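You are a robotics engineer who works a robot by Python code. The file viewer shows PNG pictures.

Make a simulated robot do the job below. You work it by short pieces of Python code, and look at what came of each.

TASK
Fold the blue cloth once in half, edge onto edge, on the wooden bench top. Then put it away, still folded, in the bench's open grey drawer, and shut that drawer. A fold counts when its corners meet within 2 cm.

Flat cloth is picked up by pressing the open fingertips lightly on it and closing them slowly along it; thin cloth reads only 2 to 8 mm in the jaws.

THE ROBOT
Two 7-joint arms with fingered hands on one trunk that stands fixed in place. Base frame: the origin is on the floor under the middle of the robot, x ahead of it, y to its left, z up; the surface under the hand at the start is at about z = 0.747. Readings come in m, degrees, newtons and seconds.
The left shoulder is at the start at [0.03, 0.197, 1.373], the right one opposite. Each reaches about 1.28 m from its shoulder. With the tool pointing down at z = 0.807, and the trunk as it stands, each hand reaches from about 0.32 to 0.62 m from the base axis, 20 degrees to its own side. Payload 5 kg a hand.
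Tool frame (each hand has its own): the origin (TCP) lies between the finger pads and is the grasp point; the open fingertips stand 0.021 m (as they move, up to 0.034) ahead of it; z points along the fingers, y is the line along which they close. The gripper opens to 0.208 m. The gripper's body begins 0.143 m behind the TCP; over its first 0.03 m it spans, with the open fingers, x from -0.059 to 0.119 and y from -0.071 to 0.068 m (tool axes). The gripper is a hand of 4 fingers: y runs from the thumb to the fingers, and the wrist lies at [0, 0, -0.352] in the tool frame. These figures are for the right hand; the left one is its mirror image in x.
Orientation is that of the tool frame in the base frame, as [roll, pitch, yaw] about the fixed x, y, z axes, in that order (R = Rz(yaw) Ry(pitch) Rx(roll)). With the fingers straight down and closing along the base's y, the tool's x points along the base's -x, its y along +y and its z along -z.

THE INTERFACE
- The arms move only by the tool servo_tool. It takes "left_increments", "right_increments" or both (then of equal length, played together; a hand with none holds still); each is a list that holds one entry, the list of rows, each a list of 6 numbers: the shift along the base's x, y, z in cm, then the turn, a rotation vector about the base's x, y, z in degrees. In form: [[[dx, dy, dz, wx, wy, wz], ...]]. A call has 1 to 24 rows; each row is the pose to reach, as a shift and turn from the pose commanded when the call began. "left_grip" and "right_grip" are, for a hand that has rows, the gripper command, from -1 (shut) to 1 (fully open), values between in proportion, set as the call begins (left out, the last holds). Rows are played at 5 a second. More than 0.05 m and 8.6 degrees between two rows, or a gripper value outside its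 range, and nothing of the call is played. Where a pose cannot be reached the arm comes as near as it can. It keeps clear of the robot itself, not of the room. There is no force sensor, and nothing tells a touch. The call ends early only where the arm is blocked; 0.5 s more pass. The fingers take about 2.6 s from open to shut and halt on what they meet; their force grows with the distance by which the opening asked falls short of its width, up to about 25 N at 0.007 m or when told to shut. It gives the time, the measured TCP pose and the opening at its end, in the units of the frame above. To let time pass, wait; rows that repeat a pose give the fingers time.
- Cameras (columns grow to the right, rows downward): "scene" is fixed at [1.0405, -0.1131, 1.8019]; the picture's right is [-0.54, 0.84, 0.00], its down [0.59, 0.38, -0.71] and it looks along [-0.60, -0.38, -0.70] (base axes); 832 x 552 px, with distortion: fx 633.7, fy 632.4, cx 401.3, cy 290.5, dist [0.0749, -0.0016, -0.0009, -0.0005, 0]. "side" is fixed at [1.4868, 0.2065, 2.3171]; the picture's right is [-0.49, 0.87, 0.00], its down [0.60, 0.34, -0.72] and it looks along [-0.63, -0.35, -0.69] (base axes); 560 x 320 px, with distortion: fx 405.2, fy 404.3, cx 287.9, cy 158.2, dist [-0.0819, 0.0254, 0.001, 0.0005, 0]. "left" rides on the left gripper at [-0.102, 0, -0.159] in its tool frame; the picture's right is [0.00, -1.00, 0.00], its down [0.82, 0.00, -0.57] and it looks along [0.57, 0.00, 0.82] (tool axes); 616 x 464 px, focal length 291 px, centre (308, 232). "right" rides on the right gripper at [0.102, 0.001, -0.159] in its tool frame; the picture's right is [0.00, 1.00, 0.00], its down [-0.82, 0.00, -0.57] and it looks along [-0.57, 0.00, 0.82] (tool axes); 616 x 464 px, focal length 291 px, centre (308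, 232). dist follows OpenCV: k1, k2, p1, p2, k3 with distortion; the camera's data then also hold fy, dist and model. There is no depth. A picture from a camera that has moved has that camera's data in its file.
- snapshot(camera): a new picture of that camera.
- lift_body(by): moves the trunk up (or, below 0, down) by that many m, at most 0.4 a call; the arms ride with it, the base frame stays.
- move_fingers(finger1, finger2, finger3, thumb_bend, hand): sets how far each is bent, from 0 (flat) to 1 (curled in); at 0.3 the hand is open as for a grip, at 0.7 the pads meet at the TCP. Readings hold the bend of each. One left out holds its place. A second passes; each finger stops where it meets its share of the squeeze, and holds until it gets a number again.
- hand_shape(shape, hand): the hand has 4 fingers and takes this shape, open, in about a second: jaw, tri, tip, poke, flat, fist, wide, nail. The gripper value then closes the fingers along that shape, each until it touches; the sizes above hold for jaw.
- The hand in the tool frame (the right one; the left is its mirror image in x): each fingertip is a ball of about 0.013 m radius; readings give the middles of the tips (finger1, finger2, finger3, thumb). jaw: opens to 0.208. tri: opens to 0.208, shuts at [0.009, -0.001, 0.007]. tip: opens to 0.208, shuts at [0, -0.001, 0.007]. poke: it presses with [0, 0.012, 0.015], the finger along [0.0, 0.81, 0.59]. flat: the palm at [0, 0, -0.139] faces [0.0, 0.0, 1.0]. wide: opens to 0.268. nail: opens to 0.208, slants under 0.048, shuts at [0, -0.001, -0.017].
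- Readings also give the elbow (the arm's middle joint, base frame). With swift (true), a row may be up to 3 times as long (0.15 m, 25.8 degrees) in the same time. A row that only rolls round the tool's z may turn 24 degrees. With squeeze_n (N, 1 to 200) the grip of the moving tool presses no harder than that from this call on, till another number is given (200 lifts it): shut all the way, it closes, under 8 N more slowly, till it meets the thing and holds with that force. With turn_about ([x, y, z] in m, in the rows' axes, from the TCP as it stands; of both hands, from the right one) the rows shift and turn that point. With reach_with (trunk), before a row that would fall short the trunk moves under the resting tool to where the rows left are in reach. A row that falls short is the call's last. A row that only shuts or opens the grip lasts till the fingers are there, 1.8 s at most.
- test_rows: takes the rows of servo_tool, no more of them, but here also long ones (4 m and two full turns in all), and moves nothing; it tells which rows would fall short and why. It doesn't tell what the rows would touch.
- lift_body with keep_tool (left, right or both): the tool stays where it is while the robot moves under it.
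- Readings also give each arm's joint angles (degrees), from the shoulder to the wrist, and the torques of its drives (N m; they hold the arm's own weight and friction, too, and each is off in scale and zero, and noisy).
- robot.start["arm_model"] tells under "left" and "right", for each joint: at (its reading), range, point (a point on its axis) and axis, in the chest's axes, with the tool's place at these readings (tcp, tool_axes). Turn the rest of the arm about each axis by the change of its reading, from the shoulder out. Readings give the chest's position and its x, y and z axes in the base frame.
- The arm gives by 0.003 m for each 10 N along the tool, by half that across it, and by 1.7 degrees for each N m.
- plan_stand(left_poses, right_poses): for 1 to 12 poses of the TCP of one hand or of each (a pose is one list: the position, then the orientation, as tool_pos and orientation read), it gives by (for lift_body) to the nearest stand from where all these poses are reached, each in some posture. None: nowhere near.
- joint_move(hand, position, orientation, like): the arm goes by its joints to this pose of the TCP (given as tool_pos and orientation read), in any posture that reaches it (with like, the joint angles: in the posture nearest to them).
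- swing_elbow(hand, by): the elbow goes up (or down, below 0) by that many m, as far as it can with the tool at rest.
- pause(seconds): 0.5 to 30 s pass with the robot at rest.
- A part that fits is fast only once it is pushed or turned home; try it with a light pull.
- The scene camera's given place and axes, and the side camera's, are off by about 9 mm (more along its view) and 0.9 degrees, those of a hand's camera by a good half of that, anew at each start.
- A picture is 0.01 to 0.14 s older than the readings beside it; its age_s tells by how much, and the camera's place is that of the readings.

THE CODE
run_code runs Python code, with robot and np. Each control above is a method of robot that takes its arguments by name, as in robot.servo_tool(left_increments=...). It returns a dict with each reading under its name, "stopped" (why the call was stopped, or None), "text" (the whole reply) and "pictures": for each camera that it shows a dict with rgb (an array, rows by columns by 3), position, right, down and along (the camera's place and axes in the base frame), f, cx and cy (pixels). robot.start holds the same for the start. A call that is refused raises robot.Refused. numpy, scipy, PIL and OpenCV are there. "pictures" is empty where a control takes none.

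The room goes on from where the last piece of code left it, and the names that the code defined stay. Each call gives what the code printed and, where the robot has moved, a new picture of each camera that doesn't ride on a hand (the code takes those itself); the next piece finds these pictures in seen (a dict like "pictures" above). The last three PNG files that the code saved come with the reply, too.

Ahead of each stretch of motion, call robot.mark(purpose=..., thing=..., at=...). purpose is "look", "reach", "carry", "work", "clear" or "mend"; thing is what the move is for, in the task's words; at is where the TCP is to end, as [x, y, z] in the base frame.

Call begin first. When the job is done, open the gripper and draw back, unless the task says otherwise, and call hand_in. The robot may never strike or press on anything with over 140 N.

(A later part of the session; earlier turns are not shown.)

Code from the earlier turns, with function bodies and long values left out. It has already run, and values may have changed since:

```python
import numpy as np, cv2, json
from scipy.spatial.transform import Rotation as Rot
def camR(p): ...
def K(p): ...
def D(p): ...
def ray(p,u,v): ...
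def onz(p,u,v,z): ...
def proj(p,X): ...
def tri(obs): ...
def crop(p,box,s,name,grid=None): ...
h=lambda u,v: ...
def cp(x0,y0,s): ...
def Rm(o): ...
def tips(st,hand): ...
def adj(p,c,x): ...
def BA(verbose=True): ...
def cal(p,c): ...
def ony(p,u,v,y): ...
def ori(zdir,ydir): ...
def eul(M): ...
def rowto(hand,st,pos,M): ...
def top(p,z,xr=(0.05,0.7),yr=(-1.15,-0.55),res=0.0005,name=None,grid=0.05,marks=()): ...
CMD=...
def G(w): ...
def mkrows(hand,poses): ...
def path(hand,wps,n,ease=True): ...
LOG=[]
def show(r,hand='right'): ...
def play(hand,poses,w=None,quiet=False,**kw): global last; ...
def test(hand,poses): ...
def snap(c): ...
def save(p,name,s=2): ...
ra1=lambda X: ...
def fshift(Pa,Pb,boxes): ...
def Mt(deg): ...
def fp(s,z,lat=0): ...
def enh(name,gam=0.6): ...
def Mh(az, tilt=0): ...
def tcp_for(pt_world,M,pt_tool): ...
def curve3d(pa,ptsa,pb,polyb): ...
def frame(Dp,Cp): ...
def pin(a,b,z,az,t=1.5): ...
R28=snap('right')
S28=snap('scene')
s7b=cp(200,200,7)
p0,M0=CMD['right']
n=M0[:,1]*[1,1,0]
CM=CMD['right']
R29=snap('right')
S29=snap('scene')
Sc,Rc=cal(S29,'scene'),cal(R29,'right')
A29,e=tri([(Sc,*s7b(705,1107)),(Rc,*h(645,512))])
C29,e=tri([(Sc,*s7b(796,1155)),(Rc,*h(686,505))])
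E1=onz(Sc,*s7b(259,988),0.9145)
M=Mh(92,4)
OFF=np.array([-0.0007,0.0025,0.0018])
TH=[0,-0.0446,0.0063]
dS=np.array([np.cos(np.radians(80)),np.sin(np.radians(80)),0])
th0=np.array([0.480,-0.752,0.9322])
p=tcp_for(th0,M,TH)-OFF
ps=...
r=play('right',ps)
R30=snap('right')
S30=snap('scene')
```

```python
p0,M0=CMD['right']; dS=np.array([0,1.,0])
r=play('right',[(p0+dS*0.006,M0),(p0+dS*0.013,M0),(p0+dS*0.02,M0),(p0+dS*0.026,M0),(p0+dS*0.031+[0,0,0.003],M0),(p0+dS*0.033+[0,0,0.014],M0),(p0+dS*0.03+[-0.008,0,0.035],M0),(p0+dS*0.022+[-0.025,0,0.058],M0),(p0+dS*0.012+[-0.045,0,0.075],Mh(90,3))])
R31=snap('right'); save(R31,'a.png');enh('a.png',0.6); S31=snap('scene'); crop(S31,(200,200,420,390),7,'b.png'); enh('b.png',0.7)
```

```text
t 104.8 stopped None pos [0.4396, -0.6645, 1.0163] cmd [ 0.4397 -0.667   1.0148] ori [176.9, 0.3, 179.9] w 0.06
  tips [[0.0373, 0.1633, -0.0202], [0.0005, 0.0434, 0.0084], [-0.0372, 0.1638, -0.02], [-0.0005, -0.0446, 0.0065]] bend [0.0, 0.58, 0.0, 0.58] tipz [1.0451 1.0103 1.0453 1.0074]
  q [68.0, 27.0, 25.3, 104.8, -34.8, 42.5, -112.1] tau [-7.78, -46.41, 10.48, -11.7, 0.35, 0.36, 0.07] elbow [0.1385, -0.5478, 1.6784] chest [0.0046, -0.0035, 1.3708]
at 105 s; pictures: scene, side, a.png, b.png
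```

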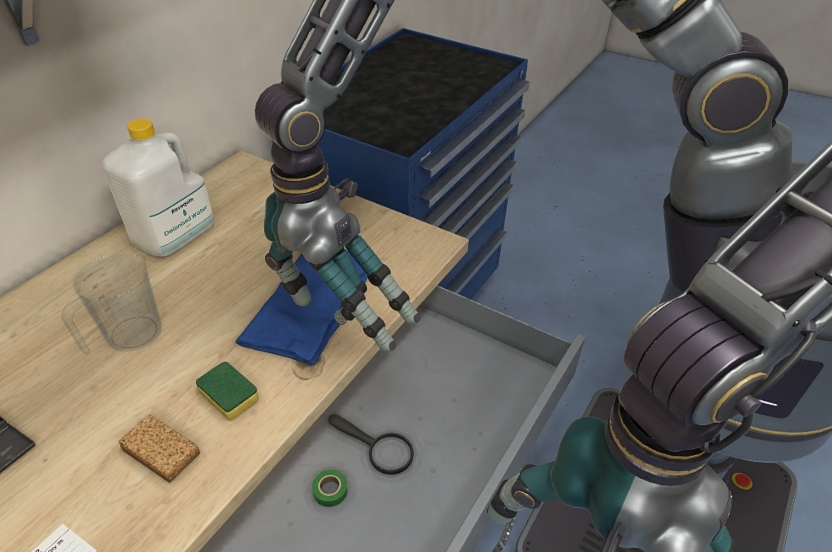

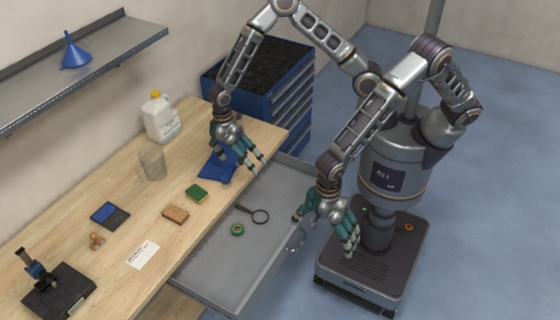

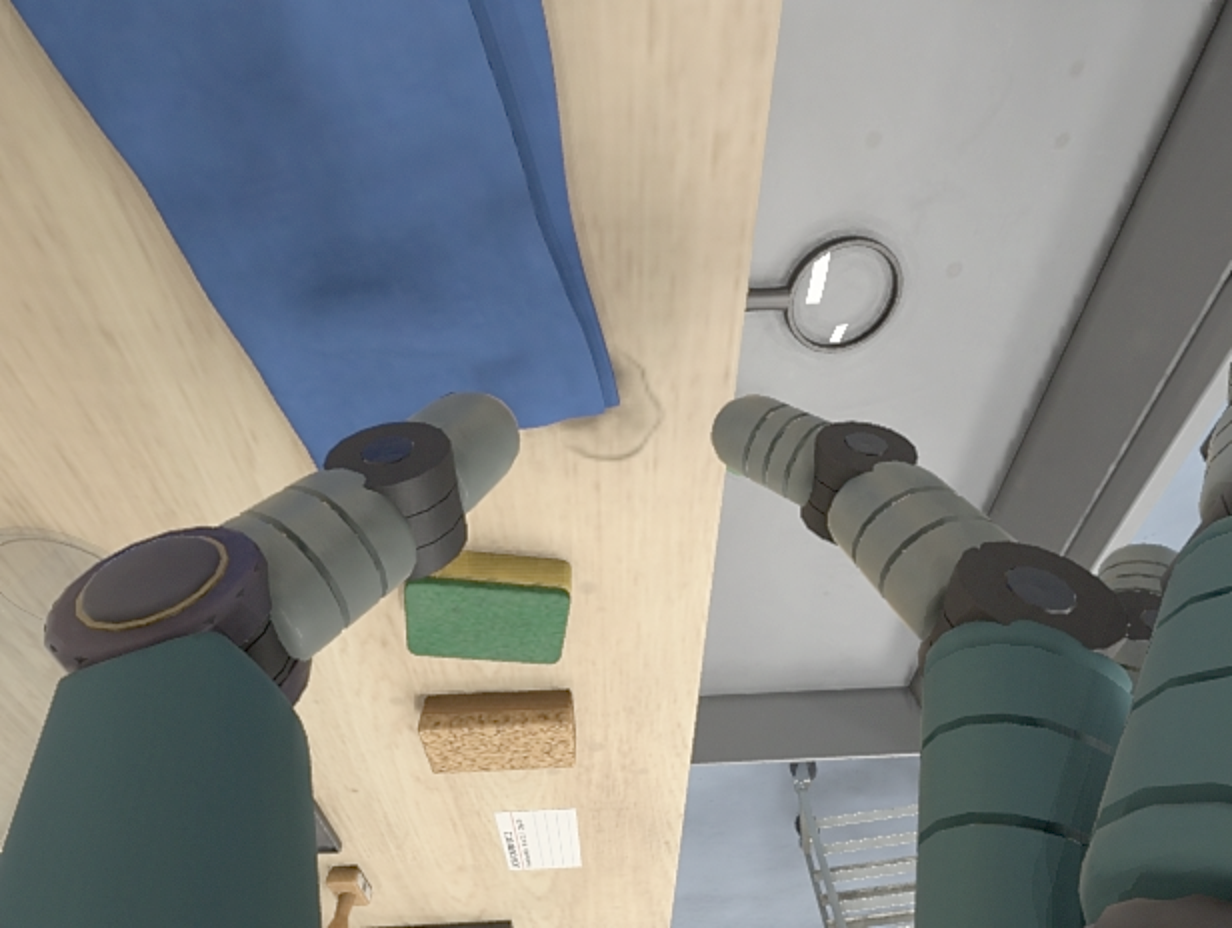

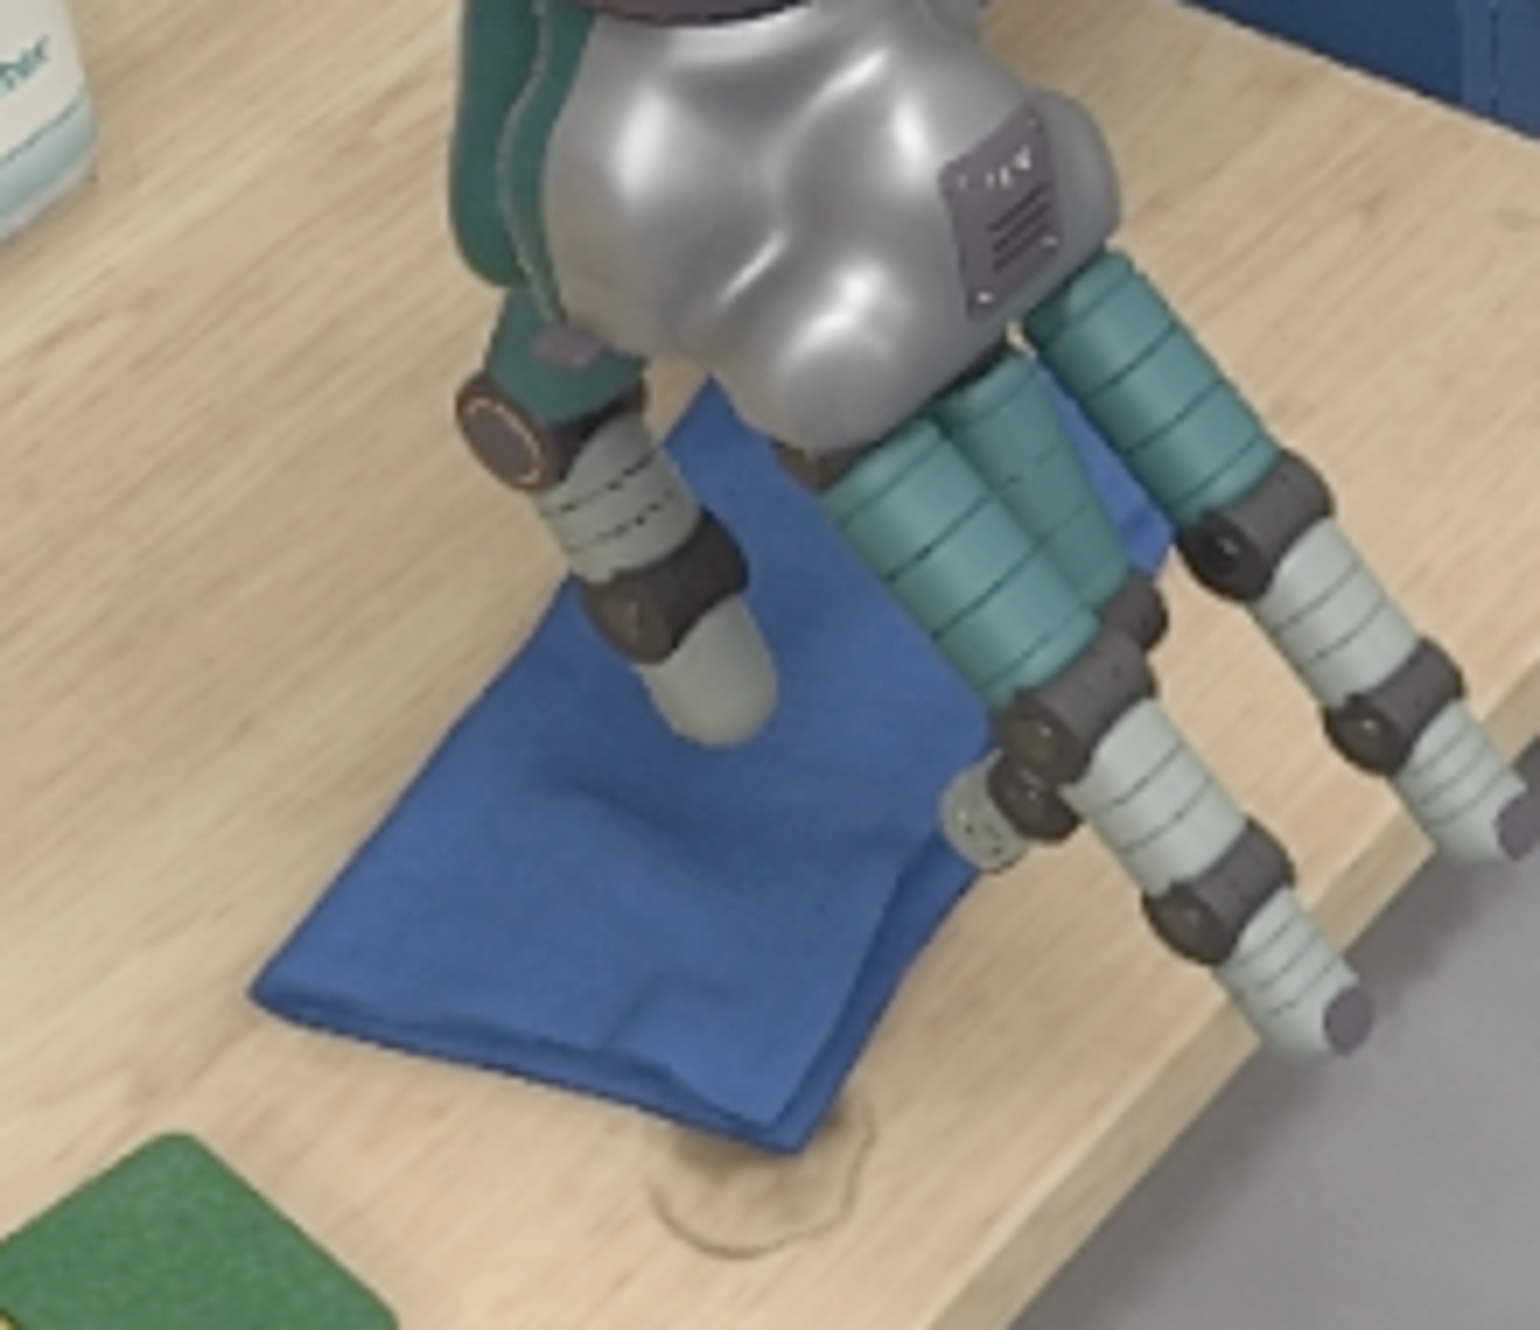

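```python
Sc,Rc=cal(S31,'scene'),cal(R31,'right')
A31,e=tri([(Sc,*s7b(772,1126)),(Rc,*h(604,412))]); C31,e2=tri([(Sc,*s7b(796,1155)),(Rc,*h(620,405))]); print('A',A31,'C',C31,e,e2,np.linalg.norm(A31-C31))
crop(S30,(340,230,400,290),16,'a.png');enh('a.png',0.6)
def Mlean(az,leanaz,lean,t=0):
    M=Mh(az,t); ax=np.cross([0,0,-1.],[np.cos(np.radians(leanaz)),np.sin(np.radians(leanaz)),0])
    return Rot.from_rotvec(ax*np.radians(lean)).as_matrix()@M
for pos,la in (([0.469,-0.689,0.928],-64),([0.44,-0.63,0.928],-64),([0.83,-0.38,0.775],-36),([0.75,-0.38,0.775],-39)):
  for lean in (0,8,14,20,26,32):
    print(pos,lean,[robot.plan_stand(left_poses=[pos+eul(Mlean(az,la,lean))])['text'] for az in (la+90,la-90)])
```

```text
A [ 0.4877 -0.6675  0.9134] C [ 0.4879 -0.6596  0.9068] [0.0002, 0.0002] [0.0002, 0.0002] 0.010270399440329635
[0.469, -0.689, 0.928] 0 ['by: None', 'by: None']
[0.469, -0.689, 0.928] 8 ['by: None', 'by: None']
[0.469, -0.689, 0.928] 14 ['by: None', 'by: None']
[0.469, -0.689, 0.928] 20 ['by: None', 'by: None']
[0.469, -0.689, 0.928] 26 ['by: -0.1', 'by: -0.1']
[0.469, -0.689, 0.928] 32 ['by: -0.1', 'by: -0.1']
[0.44, -0.63, 0.928] 0 ['by: None', 'by: None']
[0.44, -0.63, 0.928] 8 ['by: -0.1', 'by: -0.1']
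[0.44, -0.63, 0.928] 14 ['by: 0.0', 'by: 0.0']
[0.44, -0.63, 0.928] 20 ['by: -0.1', 'by: -0.1']
[0.44, -0.63, 0.928] 26 ['by: -0.1', 'by: -0.1']
[0.44, -0.63, 0.928] 32 ['by: -0.1', 'by: -0.1']
[0.83, -0.38, 0.775] 0 ['by: None', 'by: None']
[0.83, -0.38, 0.775] 8 ['by: None', 'by: None']
[0.83, -0.38, 0.775] 14 ['by: None', 'by: None']
[0.83, -0.38, 0.775] 20 ['by: -0.2', 'by: -0.2']
[0.83, -0.38, 0.775] 26 ['by: -0.2', 'by: -0.2']
[0.83, -0.38, 0.775] 32 ['by: -0.2', 'by: -0.2']
[0.75, -0.38, 0.775] 0 ['by: None', 'by: None']
[0.75, -0.38, 0.775] 8 ['by: -0.2', 'by: -0.2']
[0.75, -0.38, 0.775] 14 ['by: -0.2', 'by: -0.2']
[0.75, -0.38, 0.775] 20 ['by: -0.2', 'by: -0.2']
[0.75, -0.38, 0.775] 26 ['by: -0.2', 'by: -0.2']
[0.75, -0.38, 0.775] 32 ['by: -0.2', 'by: -0.2']
at 105 s; pictures: scene, side, a.png
```

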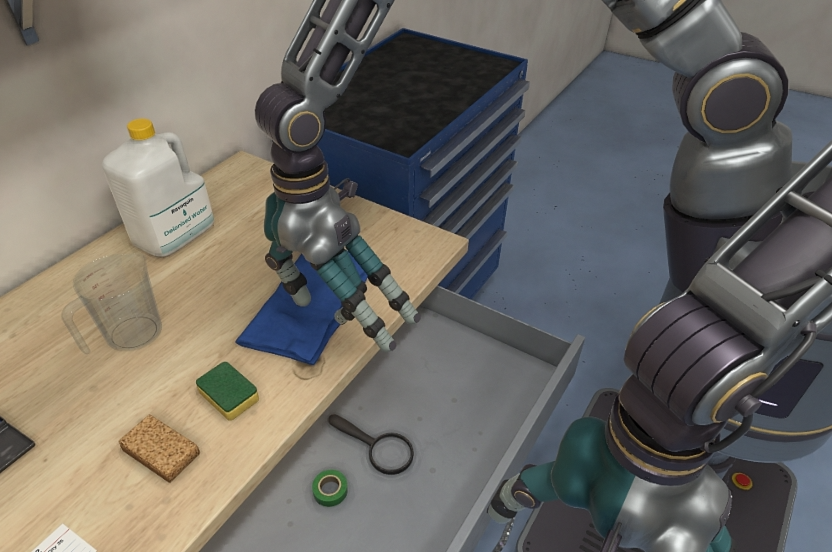

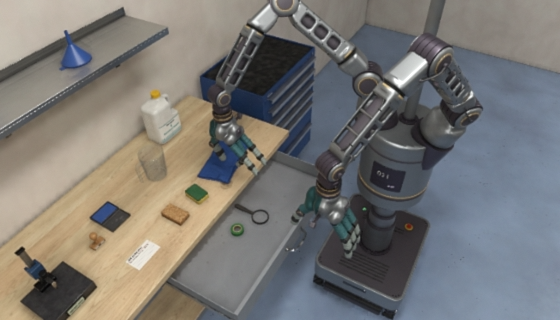

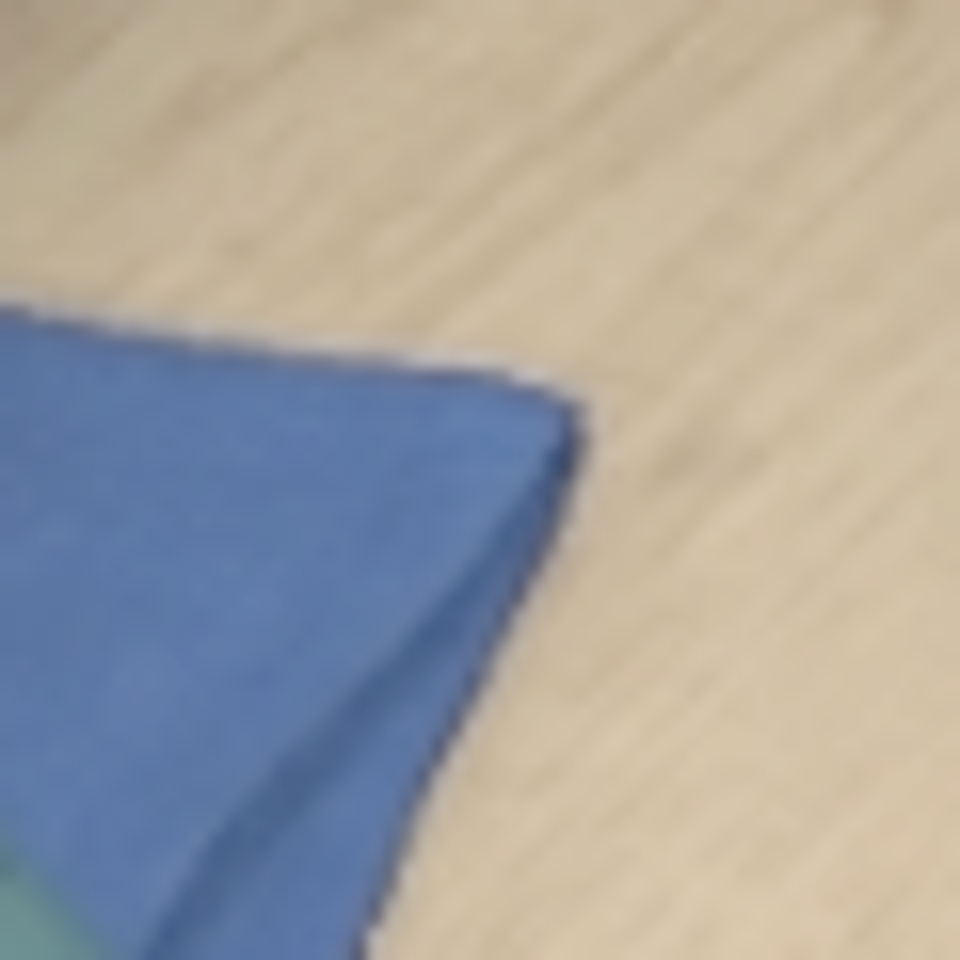

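```python
ps=snap('scene'); pd=snap('side'); pr=snap('right')
save(ps,'scene_now.png'); save(pd,'side_now.png'); save(pr,'right_now.png')
print(CMD)
```

```text
{'right': [array([ 0.4397, -0.667 ,  1.0148]), array([[-1.    ,  0.    ,  0.    ],
       [ 0.    ,  0.9986,  0.0523],
       [ 0.    ,  0.0523, -0.9986]])], 'left': [array([ 0.6458, -0.0994,  1.0808]), array([[-1.,  0.,  0.],
       [ 0.,  1.,  0.],
       [ 0.,  0., -1.]])]}
at 105 s; pictures: scene_now.png, side_now.png, right_now.png
```

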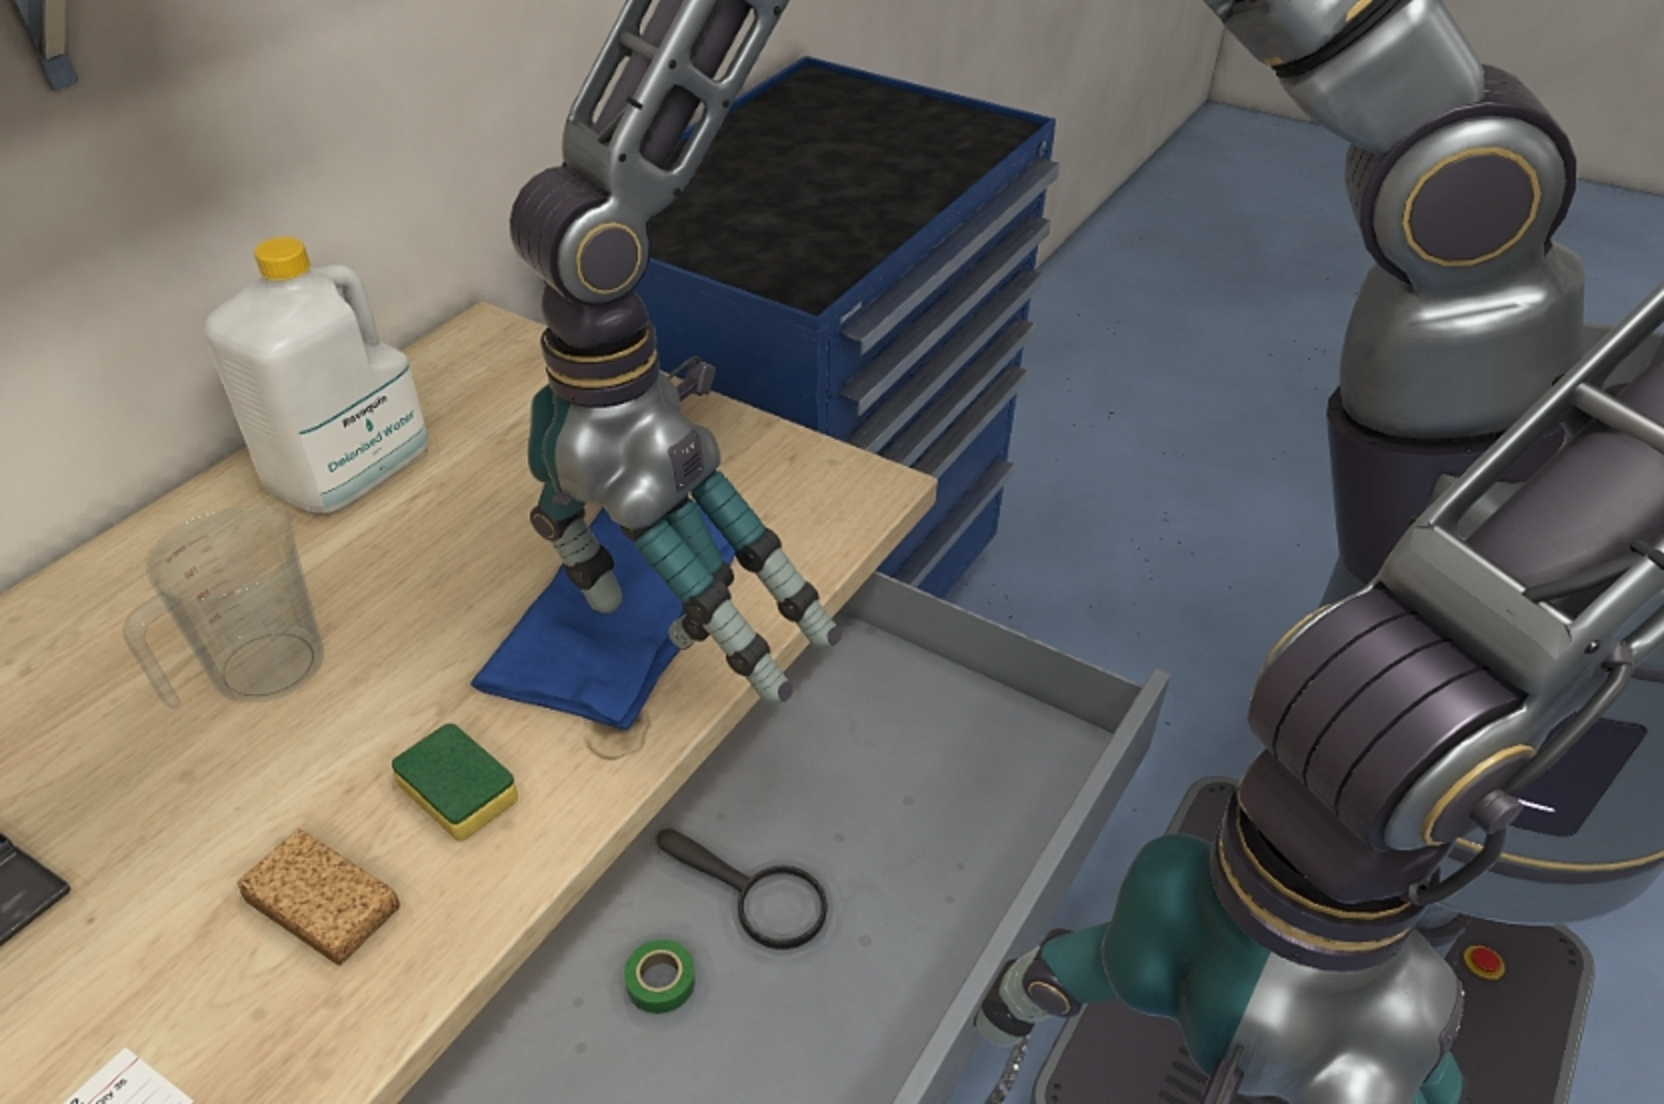

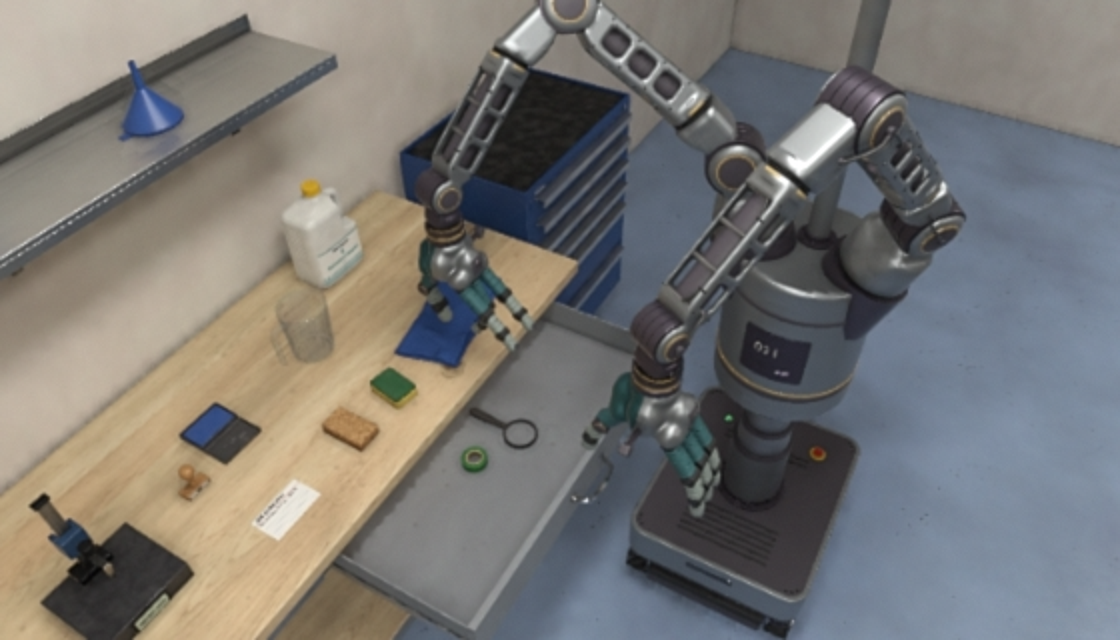

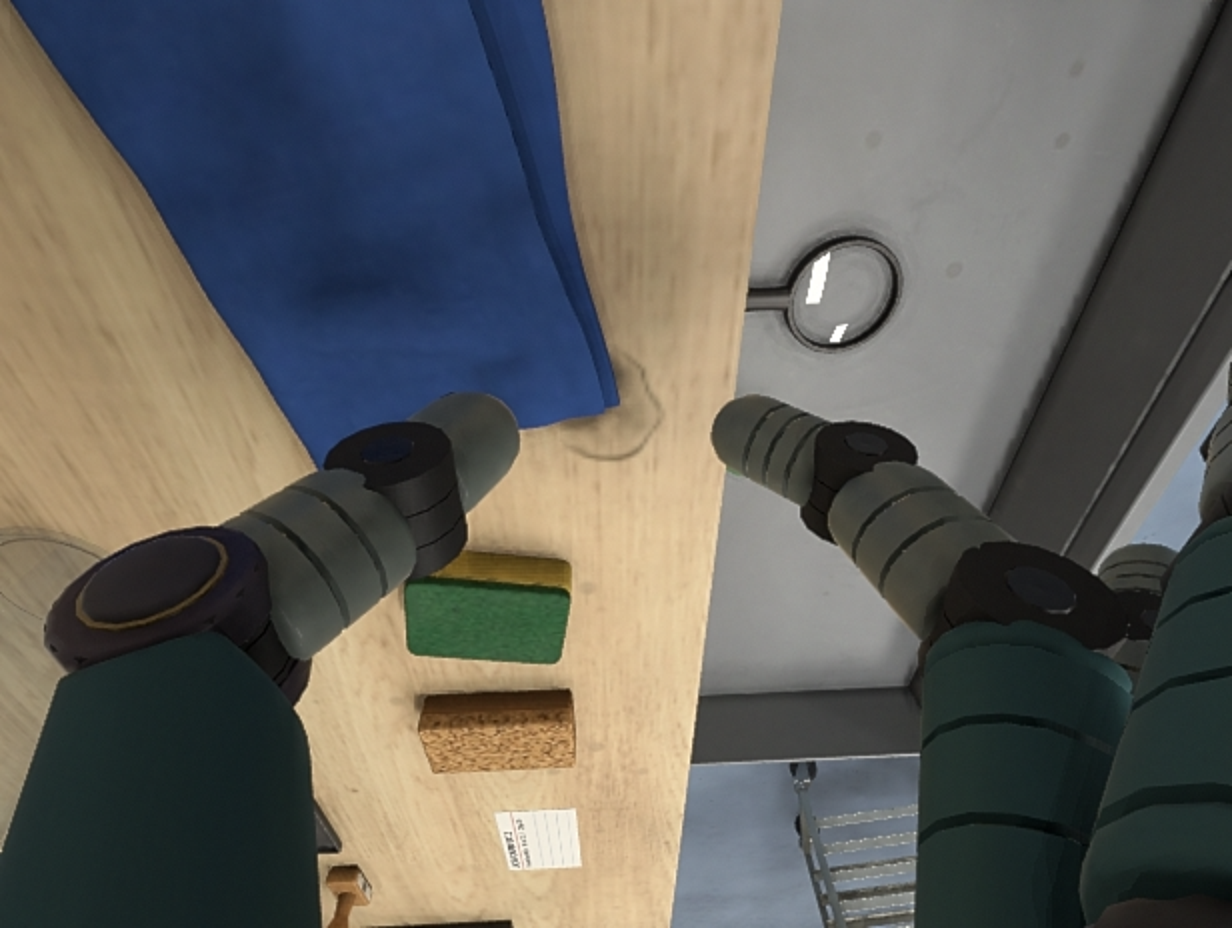

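```python
np.set_printoptions(precision=4,suppress=True,linewidth=200)
for r in LOG:
    print(round(r['t'],1),np.array(r['right_tool_pos']),np.round(r['right_orientation']),'w',r['right_width'],'bend',r['right_bend'],'tips y',np.array(r['right_fingertips'])[:,1],'z',np.array(r['right_fingertips'])[:,2])
print(robot.start['arm_model'])
print(LOG[-1]['text'])
```

```text
0.3257 -0.9479  0.9264] [ 180.   -0. -177.] w 0.0476 bend [0.61, 0.61, 0.61, 0.61] tips y [ 0.0374  0.0371  0.0373 -0.0393] z [0.0081 0.0073 0.0075 0.0065]
6.5 [ 0.3263 -0.9473  0.9258] [ 180.   -0. -177.] w 0.0341 bend [0.63, 0.63, 0.63, 0.63] tips y [ 0.0302  0.0297  0.0299 -0.0311] z [0.0083 0.0083 0.008  0.0058]
9.0 [ 0.3264 -0.9489  0.9252] [ 180.    0. -177.] w 0.0 bend [0.74, 0.69, 0.73, 0.7] tips y [-0.0034  0.0169  0.0017 -0.0135] z [0.0035 0.0081 0.0045 0.005 ]
12.5 [ 0.321  -0.843   1.0439] [-166.    0. -177.] w 0.0 bend [0.74, 0.68, 0.73, 0.71] tips y [-0.0039  0.0174  0.0012 -0.0093] z [0.0041 0.0102 0.0058 0.004 ]
18.2 [ 0.315  -0.7624  0.9871] [-152.   -0. -177.] w 0.0 bend [0.74, 0.67, 0.73, 0.72] tips y [-0.0039  0.0189  0.0012 -0.009 ] z [0.0041 0.01   0.0058 0.0035]
30.0 [ 0.3159 -0.7432  0.9393] [-170.   -0. -177.] w 0.0 bend [0.74, 0.67, 0.74, 0.73] tips y [-0.0039  0.0195  0.0004 -0.0071] z [0.0041 0.0111 0.0044 0.0015]
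32.3 [ 0.3158 -0.7715  1.0269] [-180.   -0. -177.] w 0.0591 bend [0.58, 0.58, 0.58, 0.59] tips y [ 0.0432  0.0431  0.0432 -0.0445] z [0.0093 0.0078 0.0083 0.0058]
36.5 [ 0.3699 -0.8496  0.9686] [168.   0. 137.] w 0.0455 bend [0.01, 0.64, 0.02, 0.61] tips y [ 0.1614  0.0312  0.1597 -0.0375] z [-0.0173  0.0074 -0.0142  0.0045]
37.7 [ 0.3664 -0.8416  0.9332] [168.   0. 137.] w 0.0533 bend [0.0, 0.6, 0.0, 0.6] tips y [ 0.1637  0.04    0.1646 -0.0415] z [-0.0192  0.0087 -0.021   0.0053]
39.6 [ 0.3778 -0.8755  0.9276] [178.  -0. 137.] w 0.0559 bend [0.0, 0.6, 0.0, 0.59] tips y [ 0.1637  0.0393  0.1657 -0.0436] z [-0.0192  0.0076 -0.0203  0.0066]
41.4 [ 0.3772 -0.8766  0.9262] [179.   0. 137.] w 0.0185 bend [0.25, 0.71, 0.25, 0.67] tips y [ 0.1244  0.0124  0.1249 -0.0195] z [0.0059 0.0045 0.0058 0.0036]
43.4 [ 0.4028 -0.834   0.983 ] [177.  -0. 136.] w 0.0097 bend [0.25, 0.71, 0.25, 0.68] tips y [ 0.1244  0.0122  0.1241 -0.0185] z [0.0059 0.0063 0.0066 0.005 ]
45.1 [ 0.4212 -0.8063  0.9755] [177.  -0. 135.] w 0.0097 bend [0.25, 0.71, 0.25, 0.68] tips y [ 0.1244  0.0122  0.1241 -0.0185] z [0.0059 0.0063 0.0066 0.005 ]
46.9 [ 0.448  -0.7585  0.9385] [177.  -0. 132.] w 0.0097 bend [0.25, 0.71, 0.25, 0.68] tips y [ 0.1244  0.0122  0.1241 -0.0185] z [0.0059 0.0063 0.0066 0.005 ]
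52.9 [ 0.442  -0.8604  1.0175] [177.   0. 140.] w 0.0097 bend [0.25, 0.71, 0.25, 0.68] tips y [ 0.1244  0.0122  0.1241 -0.0185] z [0.0059 0.0063 0.0066 0.005 ]
56.0 [ 0.4479 -0.7865  0.9417] [177.   0. 135.] w 0.0097 bend [0.25, 0.71, 0.25, 0.68] tips y [ 0.1244  0.0122  0.1241 -0.0185] z [0.0059 0.0063 0.0066 0.005 ]
60.4 [ 0.34   -0.8193  1.0405] [ 175.    0. -180.] w 0.0525 bend [0.0, 0.6, 0.0, 0.6] tips y [ 0.1643  0.0394  0.164  -0.0419] z [-0.0204  0.009  -0.0203  0.0056]
62.8 [ 0.3033 -0.8807  0.9277] [ 176.    0. -170.] w 0.0331 bend [0.0, 0.64, 0.0, 0.64] tips y [ 0.1639  0.0287  0.164  -0.0318] z [-0.0191  0.0081 -0.0203  0.0061]
63.9 [ 0.3037 -0.8803  0.9277] [ 176.    0. -170.] w 0.0134 bend [0.0, 0.66, 0.0, 0.69] tips y [ 0.1639  0.0216  0.164  -0.0191] z [-0.0191  0.008  -0.0203  0.0058]
65.6 [ 0.2699 -0.8725  0.9814] [ 176.    0. -162.] w 0.0 bend [0.18, 0.68, 0.19, 0.7] tips y [ 0.1372  0.0182  0.1349 -0.0104] z [-0.0003  0.0092 -0.0002  0.0076]
72.1 [ 0.1981 -0.8888  1.0195] [ 176.    0. -153.] w 0.0 bend [0.25, 0.68, 0.26, 0.7] tips y [ 0.125   0.0182  0.1232 -0.0104] z [0.006  0.0092 0.0057 0.0076]
75.0 [ 0.1846 -0.7761  0.9394] [ 177.    0. -156.] w 0.0 bend [0.25, 0.68, 0.26, 0.7] tips y [ 0.125   0.0182  0.1232 -0.0104] z [0.006  0.0092 0.0057 0.0076]
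77.8 [ 0.3205 -0.7978  1.0163] [ 176.   -0. -175.] w 0.0599 bend [0.0, 0.59, 0.0, 0.58] tips y [ 0.1612  0.0432  0.1637 -0.0447] z [-0.0164  0.0078 -0.02    0.0056]
81.0 [ 0.3866 -0.7753  0.9333] [179.  -0. 142.] w 0.0607 bend [0.0, 0.58, 0.0, 0.58] tips y [ 0.1612  0.0432  0.1637 -0.0464] z [-0.0164  0.0078 -0.02    0.0064]
82.2 [ 0.3965 -0.7615  0.9349] [179.  -0. 142.] w 0.0594 bend [0.0, 0.58, 0.0, 0.59] tips y [ 0.1612  0.0432  0.1637 -0.0452] z [-0.0164  0.0078 -0.02    0.0061]
83.3 [ 0.3854 -0.7786  0.935 ] [179.  -0. 142.] w 0.0229 bend [0.09, 0.71, 0.07, 0.66] tips y [ 0.1478  0.0113  0.1533 -0.021 ] z [-0.0062  0.0029 -0.0119  0.0024]
85.3 [ 0.3846 -0.7776  0.9332] [179.  -0. 142.] w 0.0103 bend [0.17, 0.71, 0.23, 0.68] tips y [ 0.1366  0.0105  0.1278 -0.0163] z [0.0011 0.0048 0.0046 0.0044]
86.5 [ 0.3924 -0.7697  0.9622] [179.  -0. 142.] w 0.0086 bend [0.25, 0.71, 0.25, 0.68] tips y [ 0.1231  0.0122  0.1246 -0.0163] z [0.0058 0.0057 0.0062 0.0044]
89.9 [ 0.4271 -0.7209  0.9622] [178.  -0. 178.] w 0.0085 bend [0.25, 0.71, 0.25, 0.68] tips y [ 0.1231  0.0122  0.1246 -0.0163] z [0.0058 0.0057 0.0062 0.0044]
96.3 [ 0.4337 -0.6878  0.9383] [ 178.    0. -164.] w 0.0085 bend [0.25, 0.71, 0.25, 0.68] tips y [ 0.1231  0.0122  0.1246 -0.0163] z [0.0058 0.0057 0.0062 0.0044]
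99.1 [ 0.3593 -0.728   1.0467] [ 178.    0. -170.] w 0.06 bend [0.0, 0.59, 0.0, 0.58] tips y [ 0.1633  0.0434  0.1638 -0.0446] z [-0.0202  0.0084 -0.02    0.0065]
102.5 [ 0.4849 -0.6779  0.9401] [ 176.    0. -178.] w 0.06 bend [0.0, 0.59, 0.0, 0.58] tips y [ 0.1633  0.0434  0.1638 -0.0446] z [-0.0202  0.0084 -0.02    0.0065]
104.8 [ 0.4396 -0.6645  1.0163] [177.   0. 180.] w 0.06 bend [0.0, 0.58, 0.0, 0.58] tips y [ 0.1633  0.0434  0.1638 -0.0446] z [-0.0202  0.0084 -0.02    0.0065]
{'left': {'at': [-39.78, 49.61, -19.38, 95.91, -4.71, 45.03, 119.37], 'range': [[-129.0, 129.0], [-84.0, 118.0], [-147.0, 147.0], [2.0, 147.0], [-164.0, 164.0], [-115.0, 115.0], [-172.0, 172.0]], 'point': [[0.0259, 0.1385, -0.1657], [0.0254, 0.1999, 0.0014], [0.109, 0.1664, 0.1131], [0.3336, 0.0719, 0.3468], [0.4493, 0.0108, 0.2782], [0.6357, -0.0941, 0.0674], [0.6361, -0.0944, -0.0026]], 'axis': [[-0.0032, 0.345, 0.9386], [0.6407, 0.7214, -0.263], [-0.5827, 0.2338, -0.7783], [0.4384, 0.8968, -0.0589], [-0.6207, 0.3495, 0.7019], [0.4904, 0.8715, -0.0004], [-0.0058, 0.0037, 1.0]], 'slides': [False, False, False, False, False, False, False], 'tcp': [0.6378, -0.0954, -0.2847], 'tool_axes': [[-1.0, 0.0, -0.0058], [0.0, 1.0, -0.0037], [0.0058, -0.0037, -1.0]]}, 'right': {'at': [32.74, 11.09, 1.05, 112.02, -23.27, 48.27, -107.45], 'range': [[-129.0, 129.0], [-84.0, 118.0], [-147.0, 147.0], [2.0, 147.0], [-164.0, 164.0], [-115.0, 115.0], [-172.0, 172.0]], 'point': [[0.0259, -0.1331, -0.1651], [0.0254, -0.1938, 0.0022], [0.0482, -0.2558, 0.1296], [0.1374, -0.4186, 0.4117], [0.2584, -0.4746, 0.3481], [0.4734, -0.5426, 0.1497], [0.4738, -0.5428, 0.0797]], 'axis': [[0.0032, 0.3408, -0.9401], [0.5398, 0.7908, 0.2885], [0.1588, -0.4322, 0.8877], [0.5246, 0.7986, 0.295], [0.7158, -0.2262, -0.6606], [0.2999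, 0.954, -0.0016], [0.0058, -0.0035, -1.0]], 'slides': [False, False, False, False, False, False, False], 'tcp': [0.4754, -0.5438, -0.2025], 'tool_axes': [[-1.0, 0.0, -0.0058], [0.0, 1.0, -0.0036], [0.0058, -0.0035, -1.0]]}}
t: 104.8
left_tool_pos: [0.6442, -0.1006, 1.0798]
left_orientation: [180.0, -0.1, 180.0]
left_width: 0.2077
left_shape: jaw
left_bend: [0.3, 0.3, 0.3, 0.3]
left_fingertips: [[-0.0367, 0.1171, 0.0081], [0.0001, 0.1173, 0.0077], [0.0372, 0.1169, 0.0083], [0.0004, -0.1192, 0.0061]]
left_joint angles: [-39.7, 49.8, -19.5, 95.8, -4.5, 45.1, 119.1]
left_joint torques: [-12.08, -37.25, -1.54, -18.26, -0.57, 0.05, 0.41]
left_elbow: [0.3409, 0.0688, 1.7175]
right_tool_pos: [0.4396, -0.6645, 1.0163]
right_orientation: [176.9, 0.3, 179.9]
right_width: 0.06
right_shape: tip
right_bend: [0.0, 0.58, 0.0, 0.58]
right_fingertips: [[0.0373, 0.1633, -0.0202], [0.0005, 0.0434, 0.0084], [-0.0372, 0.1638, -0.02], [-0.0005, -0.0446, 0.0065]]
right_joint angles: [68.0, 27.0, 25.3, 104.8, -34.8, 42.5, -112.1]
right_joint torques: [-7.78, -46.41, 10.48, -11.7, 0.35, 0.36, 0.07]
right_elbow: [0.1385, -0.5478, 1.6784]
right joints allow a turn about the tool's z of: [360.0, -80.0]
trunk travel left (down, up): [-0.225, 0.265]
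chest position: [0.0046, -0.0035, 1.3708]
chest axes: [[1.0, 0.0003, -0.003], [-0.0003, 1.0, 0.0027], [0.003, -0.0027, 1.0]]
at 105 s; pictures: none, as the robot has not moved
```

```python
from scipy.optimize import least_squares
AM=robot.start['arm_model']
CH0=np.array([0.0046,-0.0035,1.3708]); CHR=np.array([[1.0,0.0003,-0.003],[-0.0003,1.0,0.0027],[0.003,-0.0027,1.0]]).T
def fk(hand,q,dz=0):
    m=AM[hand]; R=np.eye(3); t=np.zeros(3); pts=[]
    for i in range(7):
        p=np.array(m['point'][i]); a=np.array(m['axis'][i]); a=a/np.linalg.norm(a)
        pts.append(R@p+t)
        Ri=Rot.from_rotvec(a*np.radians(q[i]-m['at'][i])).as_matrix()
        t=R@(p-Ri@p)+t; R=R@Ri
    P=R@np.array(m['tcp'])+t; M=R@np.array(m['tool_axes']).T
    o=CH0+[0,0,dz]
    return CHR@P+o,CHR@M,np.array(pts)@CHR.T+o
qR=np.array(LOG[-1]['right_joint angles']); qL=np.array(LOG[-1]['left_joint angles'])
print(fk('right',qR)[0],fk('left',qL)[0]); print(fk('right',qR)[2]); print(fk('left',qL)[2])
def ik(hand,P,M,q0,dz=0):
    rg=np.array(AM[hand]['range'])
    def f(q):
        p,m,_=fk(hand,q,dz)
        return np.r_[(p-P)*1000,Rot.from_matrix(m@M.T).as_rotvec()*300,(q-q0)*0.01]
    s=least_squares(f,np.clip(q0,rg[:,0]+1.01,rg[:,1]-1.01),bounds=(rg[:,0]+1,rg[:,1]-1))
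    return s.x,np.linalg.norm(s.fun[:6])
for name,P,az,la,ln in [('nowAC',(0.455,-0.695,0.93),20,-70,30),('slid',(0.40,-0.632,0.93),13,-77,10),('slid',(0.40,-0.632,0.93),13,-77,14),('slid2',(0.36,-0.632,0.93),5,-85,8),('slid2Y',(0.34,-0.64,0.93),-77,-77,5),('slid2Y',(0.34,-0.64,0.93),-65,-65,5),('drawL',(0.44,-0.39,0.78),0,-90,8),('drawR',(0.83,-0.39,0.78),0,-35,22)]:
    for dz in (0,-0.1,-0.2):
        q,e=ik('left',np.array(P),Mlean(az,la,ln),qL+[0,0,0,-30,0,20,-60 if az>-30 else -150],dz); print('L',name,ln,dz,np.round(q),round(e,1),fk('left',q,dz)[2][3])
for name,P,az in [('BD',(0.16,-0.70,0.93),103),('BD',(0.16,-0.70,0.93),13),('BD',(0.10,-0.66,0.93),95),('drawL',(0.20,-0.39,0.78),90),('drawR',(0.59,-0.39,0.78),90)]:
    for dz in (0,-0.1,-0.2):
        q,e=ik('right',np.array(P),Mh(az,0),qR,dz); print('R',name,az,dz,np.round(q),round(e,1),fk('right',q,dz)[2][3])
```

```text
[ 0.4378 -0.6628  1.0204] [ 0.6418 -0.0968  1.0821]
[[ 0.03   -0.1361  1.2053]
 [ 0.03   -0.1973  1.3724]
 [ 0.0545 -0.2979  1.4718]
 [ 0.1415 -0.5505  1.6784]
 [ 0.2455 -0.6149  1.5956]
 [ 0.4352 -0.6802  1.3722]
 [ 0.4358 -0.6767  1.3022]]
[[ 0.03    0.1355  1.2054]
 [ 0.0299  0.1964  1.3727]
 [ 0.1142  0.1624  1.4837]
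 [ 0.3403  0.0671  1.7156]
 [ 0.4559  0.0066  1.6463]
 [ 0.6418 -0.0967  1.4343]
 [ 0.6418 -0.0968  1.3643]]
L nowAC 30 0 [-64.  87.  -7.  65.   7.  17.  76.] 0.0 [ 0.2421 -0.2133  1.5062]
L nowAC 30 -0.1 [-66.  79.  -8.  67.   7.  23.  77.] 0.0 [ 0.2292 -0.1927  1.4716]
L nowAC 30 -0.2 [-67.  72.  -9.  67.   6.  30.  79.] 0.0 [ 0.2159 -0.1693  1.4224]
L slid 10 0 [-67.  88.  -8.  56.   2.  45.  77.] 0.0 [ 0.2265 -0.2232  1.4992]
L slid 10 -0.1 [-68.  80.  -8.  58.   2.  50.  77.] 0.0 [ 0.2178 -0.2045  1.4589]
L slid 10 -0.2 [-68.  75.  -8.  56.   2.  58.  77.] 0.0 [ 0.2088 -0.1856  1.4025]
L slid 14 0 [-66.  85.  -7.  63.   3.  37.  75.] 0.0 [ 0.2289 -0.2148  1.521 ]
L slid 14 -0.1 [-67.  77.  -7.  65.   2.  43.  76.] 0.0 [ 0.2185 -0.1931  1.4812]
L slid 14 -0.2 [-68.  71.  -7.  63.   2.  50.  77.] 0.0 [ 0.2078 -0.1707  1.4262]
L slid2 8 0 [-68.  88.  -6.  57.   0.  46.  72.] 0.0 [ 0.2144 -0.2274  1.5032]
L slid2 8 -0.1 [-69.  80.  -6.  59.   1.  52.  72.] 0.0 [ 0.2061 -0.208   1.4626]
L slid2 8 -0.2 [-70.  74.  -6.  56.   1.  60.  72.] 0.0 [ 0.1972 -0.1887  1.406 ]
L slid2Y 5 0 [-71.  90.  -8.  51.   2.  52.  -9.] 0.0 [ 0.1916 -0.2419  1.4841]
L slid2Y 5 -0.1 [-72.  83.  -8.  53.   2.  58.  -9.] 0.0 [ 0.1851 -0.2248  1.4437]
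L slid2Y 5 -0.2 [-73.  78.  -8.  51.   2.  66.  -8.] 0.0 [ 0.1787 -0.2075  1.3858]
L slid2Y 5 0 [-73.  91. -10.  51.   5.  52.   3.] 0.0 [ 0.1803 -0.246   1.484 ]
L slid2Y 5 -0.1 [-74.  83. -11.  53.   4.  58.   3.] 0.0 [ 0.1739 -0.2288  1.4435]
L slid2Y 5 -0.2 [-74.  78. -11.  51.   4.  66.   3.] 0.0 [ 0.1686 -0.2112  1.3857]
L drawL 8 0 [-50.  83.  -6.  89.  -7.  18.  57.] 0.0 [ 0.3392 -0.1433  1.5129]
L drawL 8 -0.1 [-52.  73.  -5.  94.  -7.  23.  57.] 0.0 [ 0.3211 -0.1161  1.4923]
L drawL 8 -0.2 [-54.  64.  -5.  97.  -6.  29.  57.] 0.0 [ 0.297  -0.0816  1.4592]
L drawR 22 0 [-33. 101. -11.  37.  -9.  32.  41.] 0.0 [ 0.4209 -0.0797  1.3329]
L drawR 22 -0.1 [-36.  90. -11.  48. -10.  32.  42.] 0.0 [ 0.4224 -0.0745  1.3294]
L drawR 22 -0.2 [-38.  81. -10.  53. -10.  36.  42.] 0.0 [ 0.4122 -0.064   1.3022]
R BD 103 0 [  95.   25.   23.  121.  -44.   21. -139.] 0.0 [ 0.026  -0.564   1.6828]
R BD 103 -0.1 [  98.   13.   27.  122.  -25.   29. -156.] 0.0 [ 0.0279 -0.4924  1.6515]
R BD 103 -0.2 [  86.    2.   13.  121.  -10.   39. -169.] 0.0 [ 0.0436 -0.414   1.6009]
R BD 13 0 [ 75.  23.  -1. 121. -17.  17. -73.] 0.0 [ 0.0886 -0.5497  1.6936]
R BD 13 -0.1 [ 81.  12.   8. 122. -15.  27. -75.] 0.0 [ 0.0567 -0.4849  1.6563]
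R BD 13 -0.2 [ 83.   2.  10. 121. -10.  39. -80.] 0.0 [ 0.0442 -0.4139  1.601 ]
R BD 95 0 [  99.   22.   20.  129.  -44.   15. -135.] 0.0 [ 0.0119 -0.5463  1.702 ]
R BD 95 -0.1 [ 102.    9.   22.  130.  -17.   23. -160.] 0.0 [ 0.0235 -0.4632  1.6725]
R BD 95 -0.2 [  82.   -3.    2.  128.   -6.   35. -171.] 0.0 [ 0.0335 -0.3774  1.6178]
R drawL 90 0 [ 104.   67.   45.  146. -133.   61.  -37.] 1.1 [-0.0489 -0.6712  1.3683]
R drawL 90 -0.1 [ 118.   83.   76.  146. -110.   87.  -59.] 41.3 [-0.1566 -0.6276  1.1685]
R drawL 90 -0.2 [  -1.   26.  -55.  146.   33.   14. -171.] 60.4 [ 0.2591 -0.3708  1.5574]
R drawR 90 0 [ 19.  56.  -7. 103. -44.  18. -72.] 0.0 [ 0.4235 -0.4139  1.5428]
R drawR 90 -0.1 [ 28.  45.   8. 108. -55.  30. -64.] 0.0 [ 0.3572 -0.4631  1.5028]
R drawR 90 -0.2 [ 33.  36.  18. 111. -51.  39. -68.] 0.0 [ 0.3003 -0.4735  1.4578]
at 105 s; pictures: none, as the robot has not moved
```

```python
def pose(P,M): return [float(v) for v in list(P)+list(eul(M))]
def ps_(L=None,R=None):
    a={}
    if L: a['left_poses']=[pose(*x) for x in L]
    if R: a['right_poses']=[pose(*x) for x in R]
    return robot.plan_stand(**a)['text'].replace('\n',' | ')[:260]
for P,az,la,ln in [((0.455,-0.695,0.93),20,-70,30),((0.455,-0.695,0.93),20,-70,22),((0.455,-0.695,0.93),20,-70,15),((0.455,-0.632,0.93),13,-77,10),((0.455,-0.632,0.93),13,-77,14),((0.40,-0.632,0.93),13,-77,10),((0.40,-0.632,0.93),13,-77,6),((0.34,-0.64,0.93),-77,-77,5),((0.34,-0.635,0.93),13,-77,8)]:
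    print(P,az,ln,ps_(L=[(P,Mlean(az,la,ln))]))
print('tests')
for P,az,la,ln in [((0.455,-0.695,0.93),20,-70,22),((0.455,-0.632,0.93),13,-77,10),((0.40,-0.632,0.93),13,-77,10),((0.34,-0.64,0.93),-77,-77,5)]:
    print(P,az,ln); test('left',[(np.array(P)+[0,0.1,0.12],Mlean(az,la,ln)),(np.array(P),Mlean(az,la,ln))])
print('drawer')
print(ps_(L=[((0.44,-0.39,0.775),Mlean(0,-90,8))],R=[((0.20,-0.39,0.775),Mh(90,0))]))
print(ps_(L=[((0.82,-0.39,0.775),Mlean(0,-35,22))],R=[((0.58,-0.39,0.775),Mh(90,0))]))
print(ps_(L=[((0.82,-0.39,0.775),Mlean(0,-35,22)),((0.82,-0.50,0.88),Mlean(0,-40,24))],R=[((0.58,-0.39,0.775),Mh(90,0))]))
```

```text
(0.455, -0.695, 0.93) 20 30 by: -0.1
(0.455, -0.695, 0.93) 20 22 by: -0.1
(0.455, -0.695, 0.93) 20 15 by: None
(0.455, -0.632, 0.93) 13 10 by: -0.1
(0.455, -0.632, 0.93) 13 14 by: -0.1
(0.4, -0.632, 0.93) 13 10 by: 0.0
(0.4, -0.632, 0.93) 13 6 by: None
(0.34, -0.64, 0.93) -77 5 by: 0.0
(0.34, -0.635, 0.93) 13 8 by: 0.0
tests
(0.455, -0.695, 0.93) 20 22
left hand would fall short: row 2 (row 2: the arm would meet the other arm; short by 0.03 m and 0.0 degrees; the last pose is in reach with the trunk moved by -0.05 m; with reach_with the robot looks for a place from which the rows are in reach)
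left fingertips at the last pose, as now bent (base frame): [[0.576, -0.69, 0.937], [0.564, -0.658, 0.923], [0.552, -0.625, 0.909], [0.341, -0.738, 0.925]]
(0.455, -0.632, 0.93) 13 10
left hand would fall short: row 2 (row 2: the arm would meet the other arm; short by 0.02 m and 0.0 degrees; the last pose is in reach with the trunk moved by -0.05 m; with reach_with the robot looks for a place from which the rows are in reach)
left fingertips at the last pose, as now bent (base frame): [[0.576, -0.642, 0.929], [0.567, -0.607, 0.923], [0.559, -0.571, 0.916], [0.336, -0.66, 0.925]]
(0.4, -0.632, 0.93) 13 10
every row is in reach
left fingertips at the last pose, as now bent (base frame): [[0.521, -0.642, 0.929], [0.512, -0.607, 0.923], [0.504, -0.571, 0.916], [0.281, -0.66, 0.925]]
(0.34, -0.64, 0.93) -77 5
every row is in reach
left fingertips at the last pose, as now bent (base frame): [[0.328, -0.762, 0.933], [0.364, -0.754, 0.933], [0.401, -0.746, 0.933], [0.311, -0.524, 0.914]]
drawer
by: 0.0
by: -0.2
by: None
at 105 s; pictures: scene, side
```

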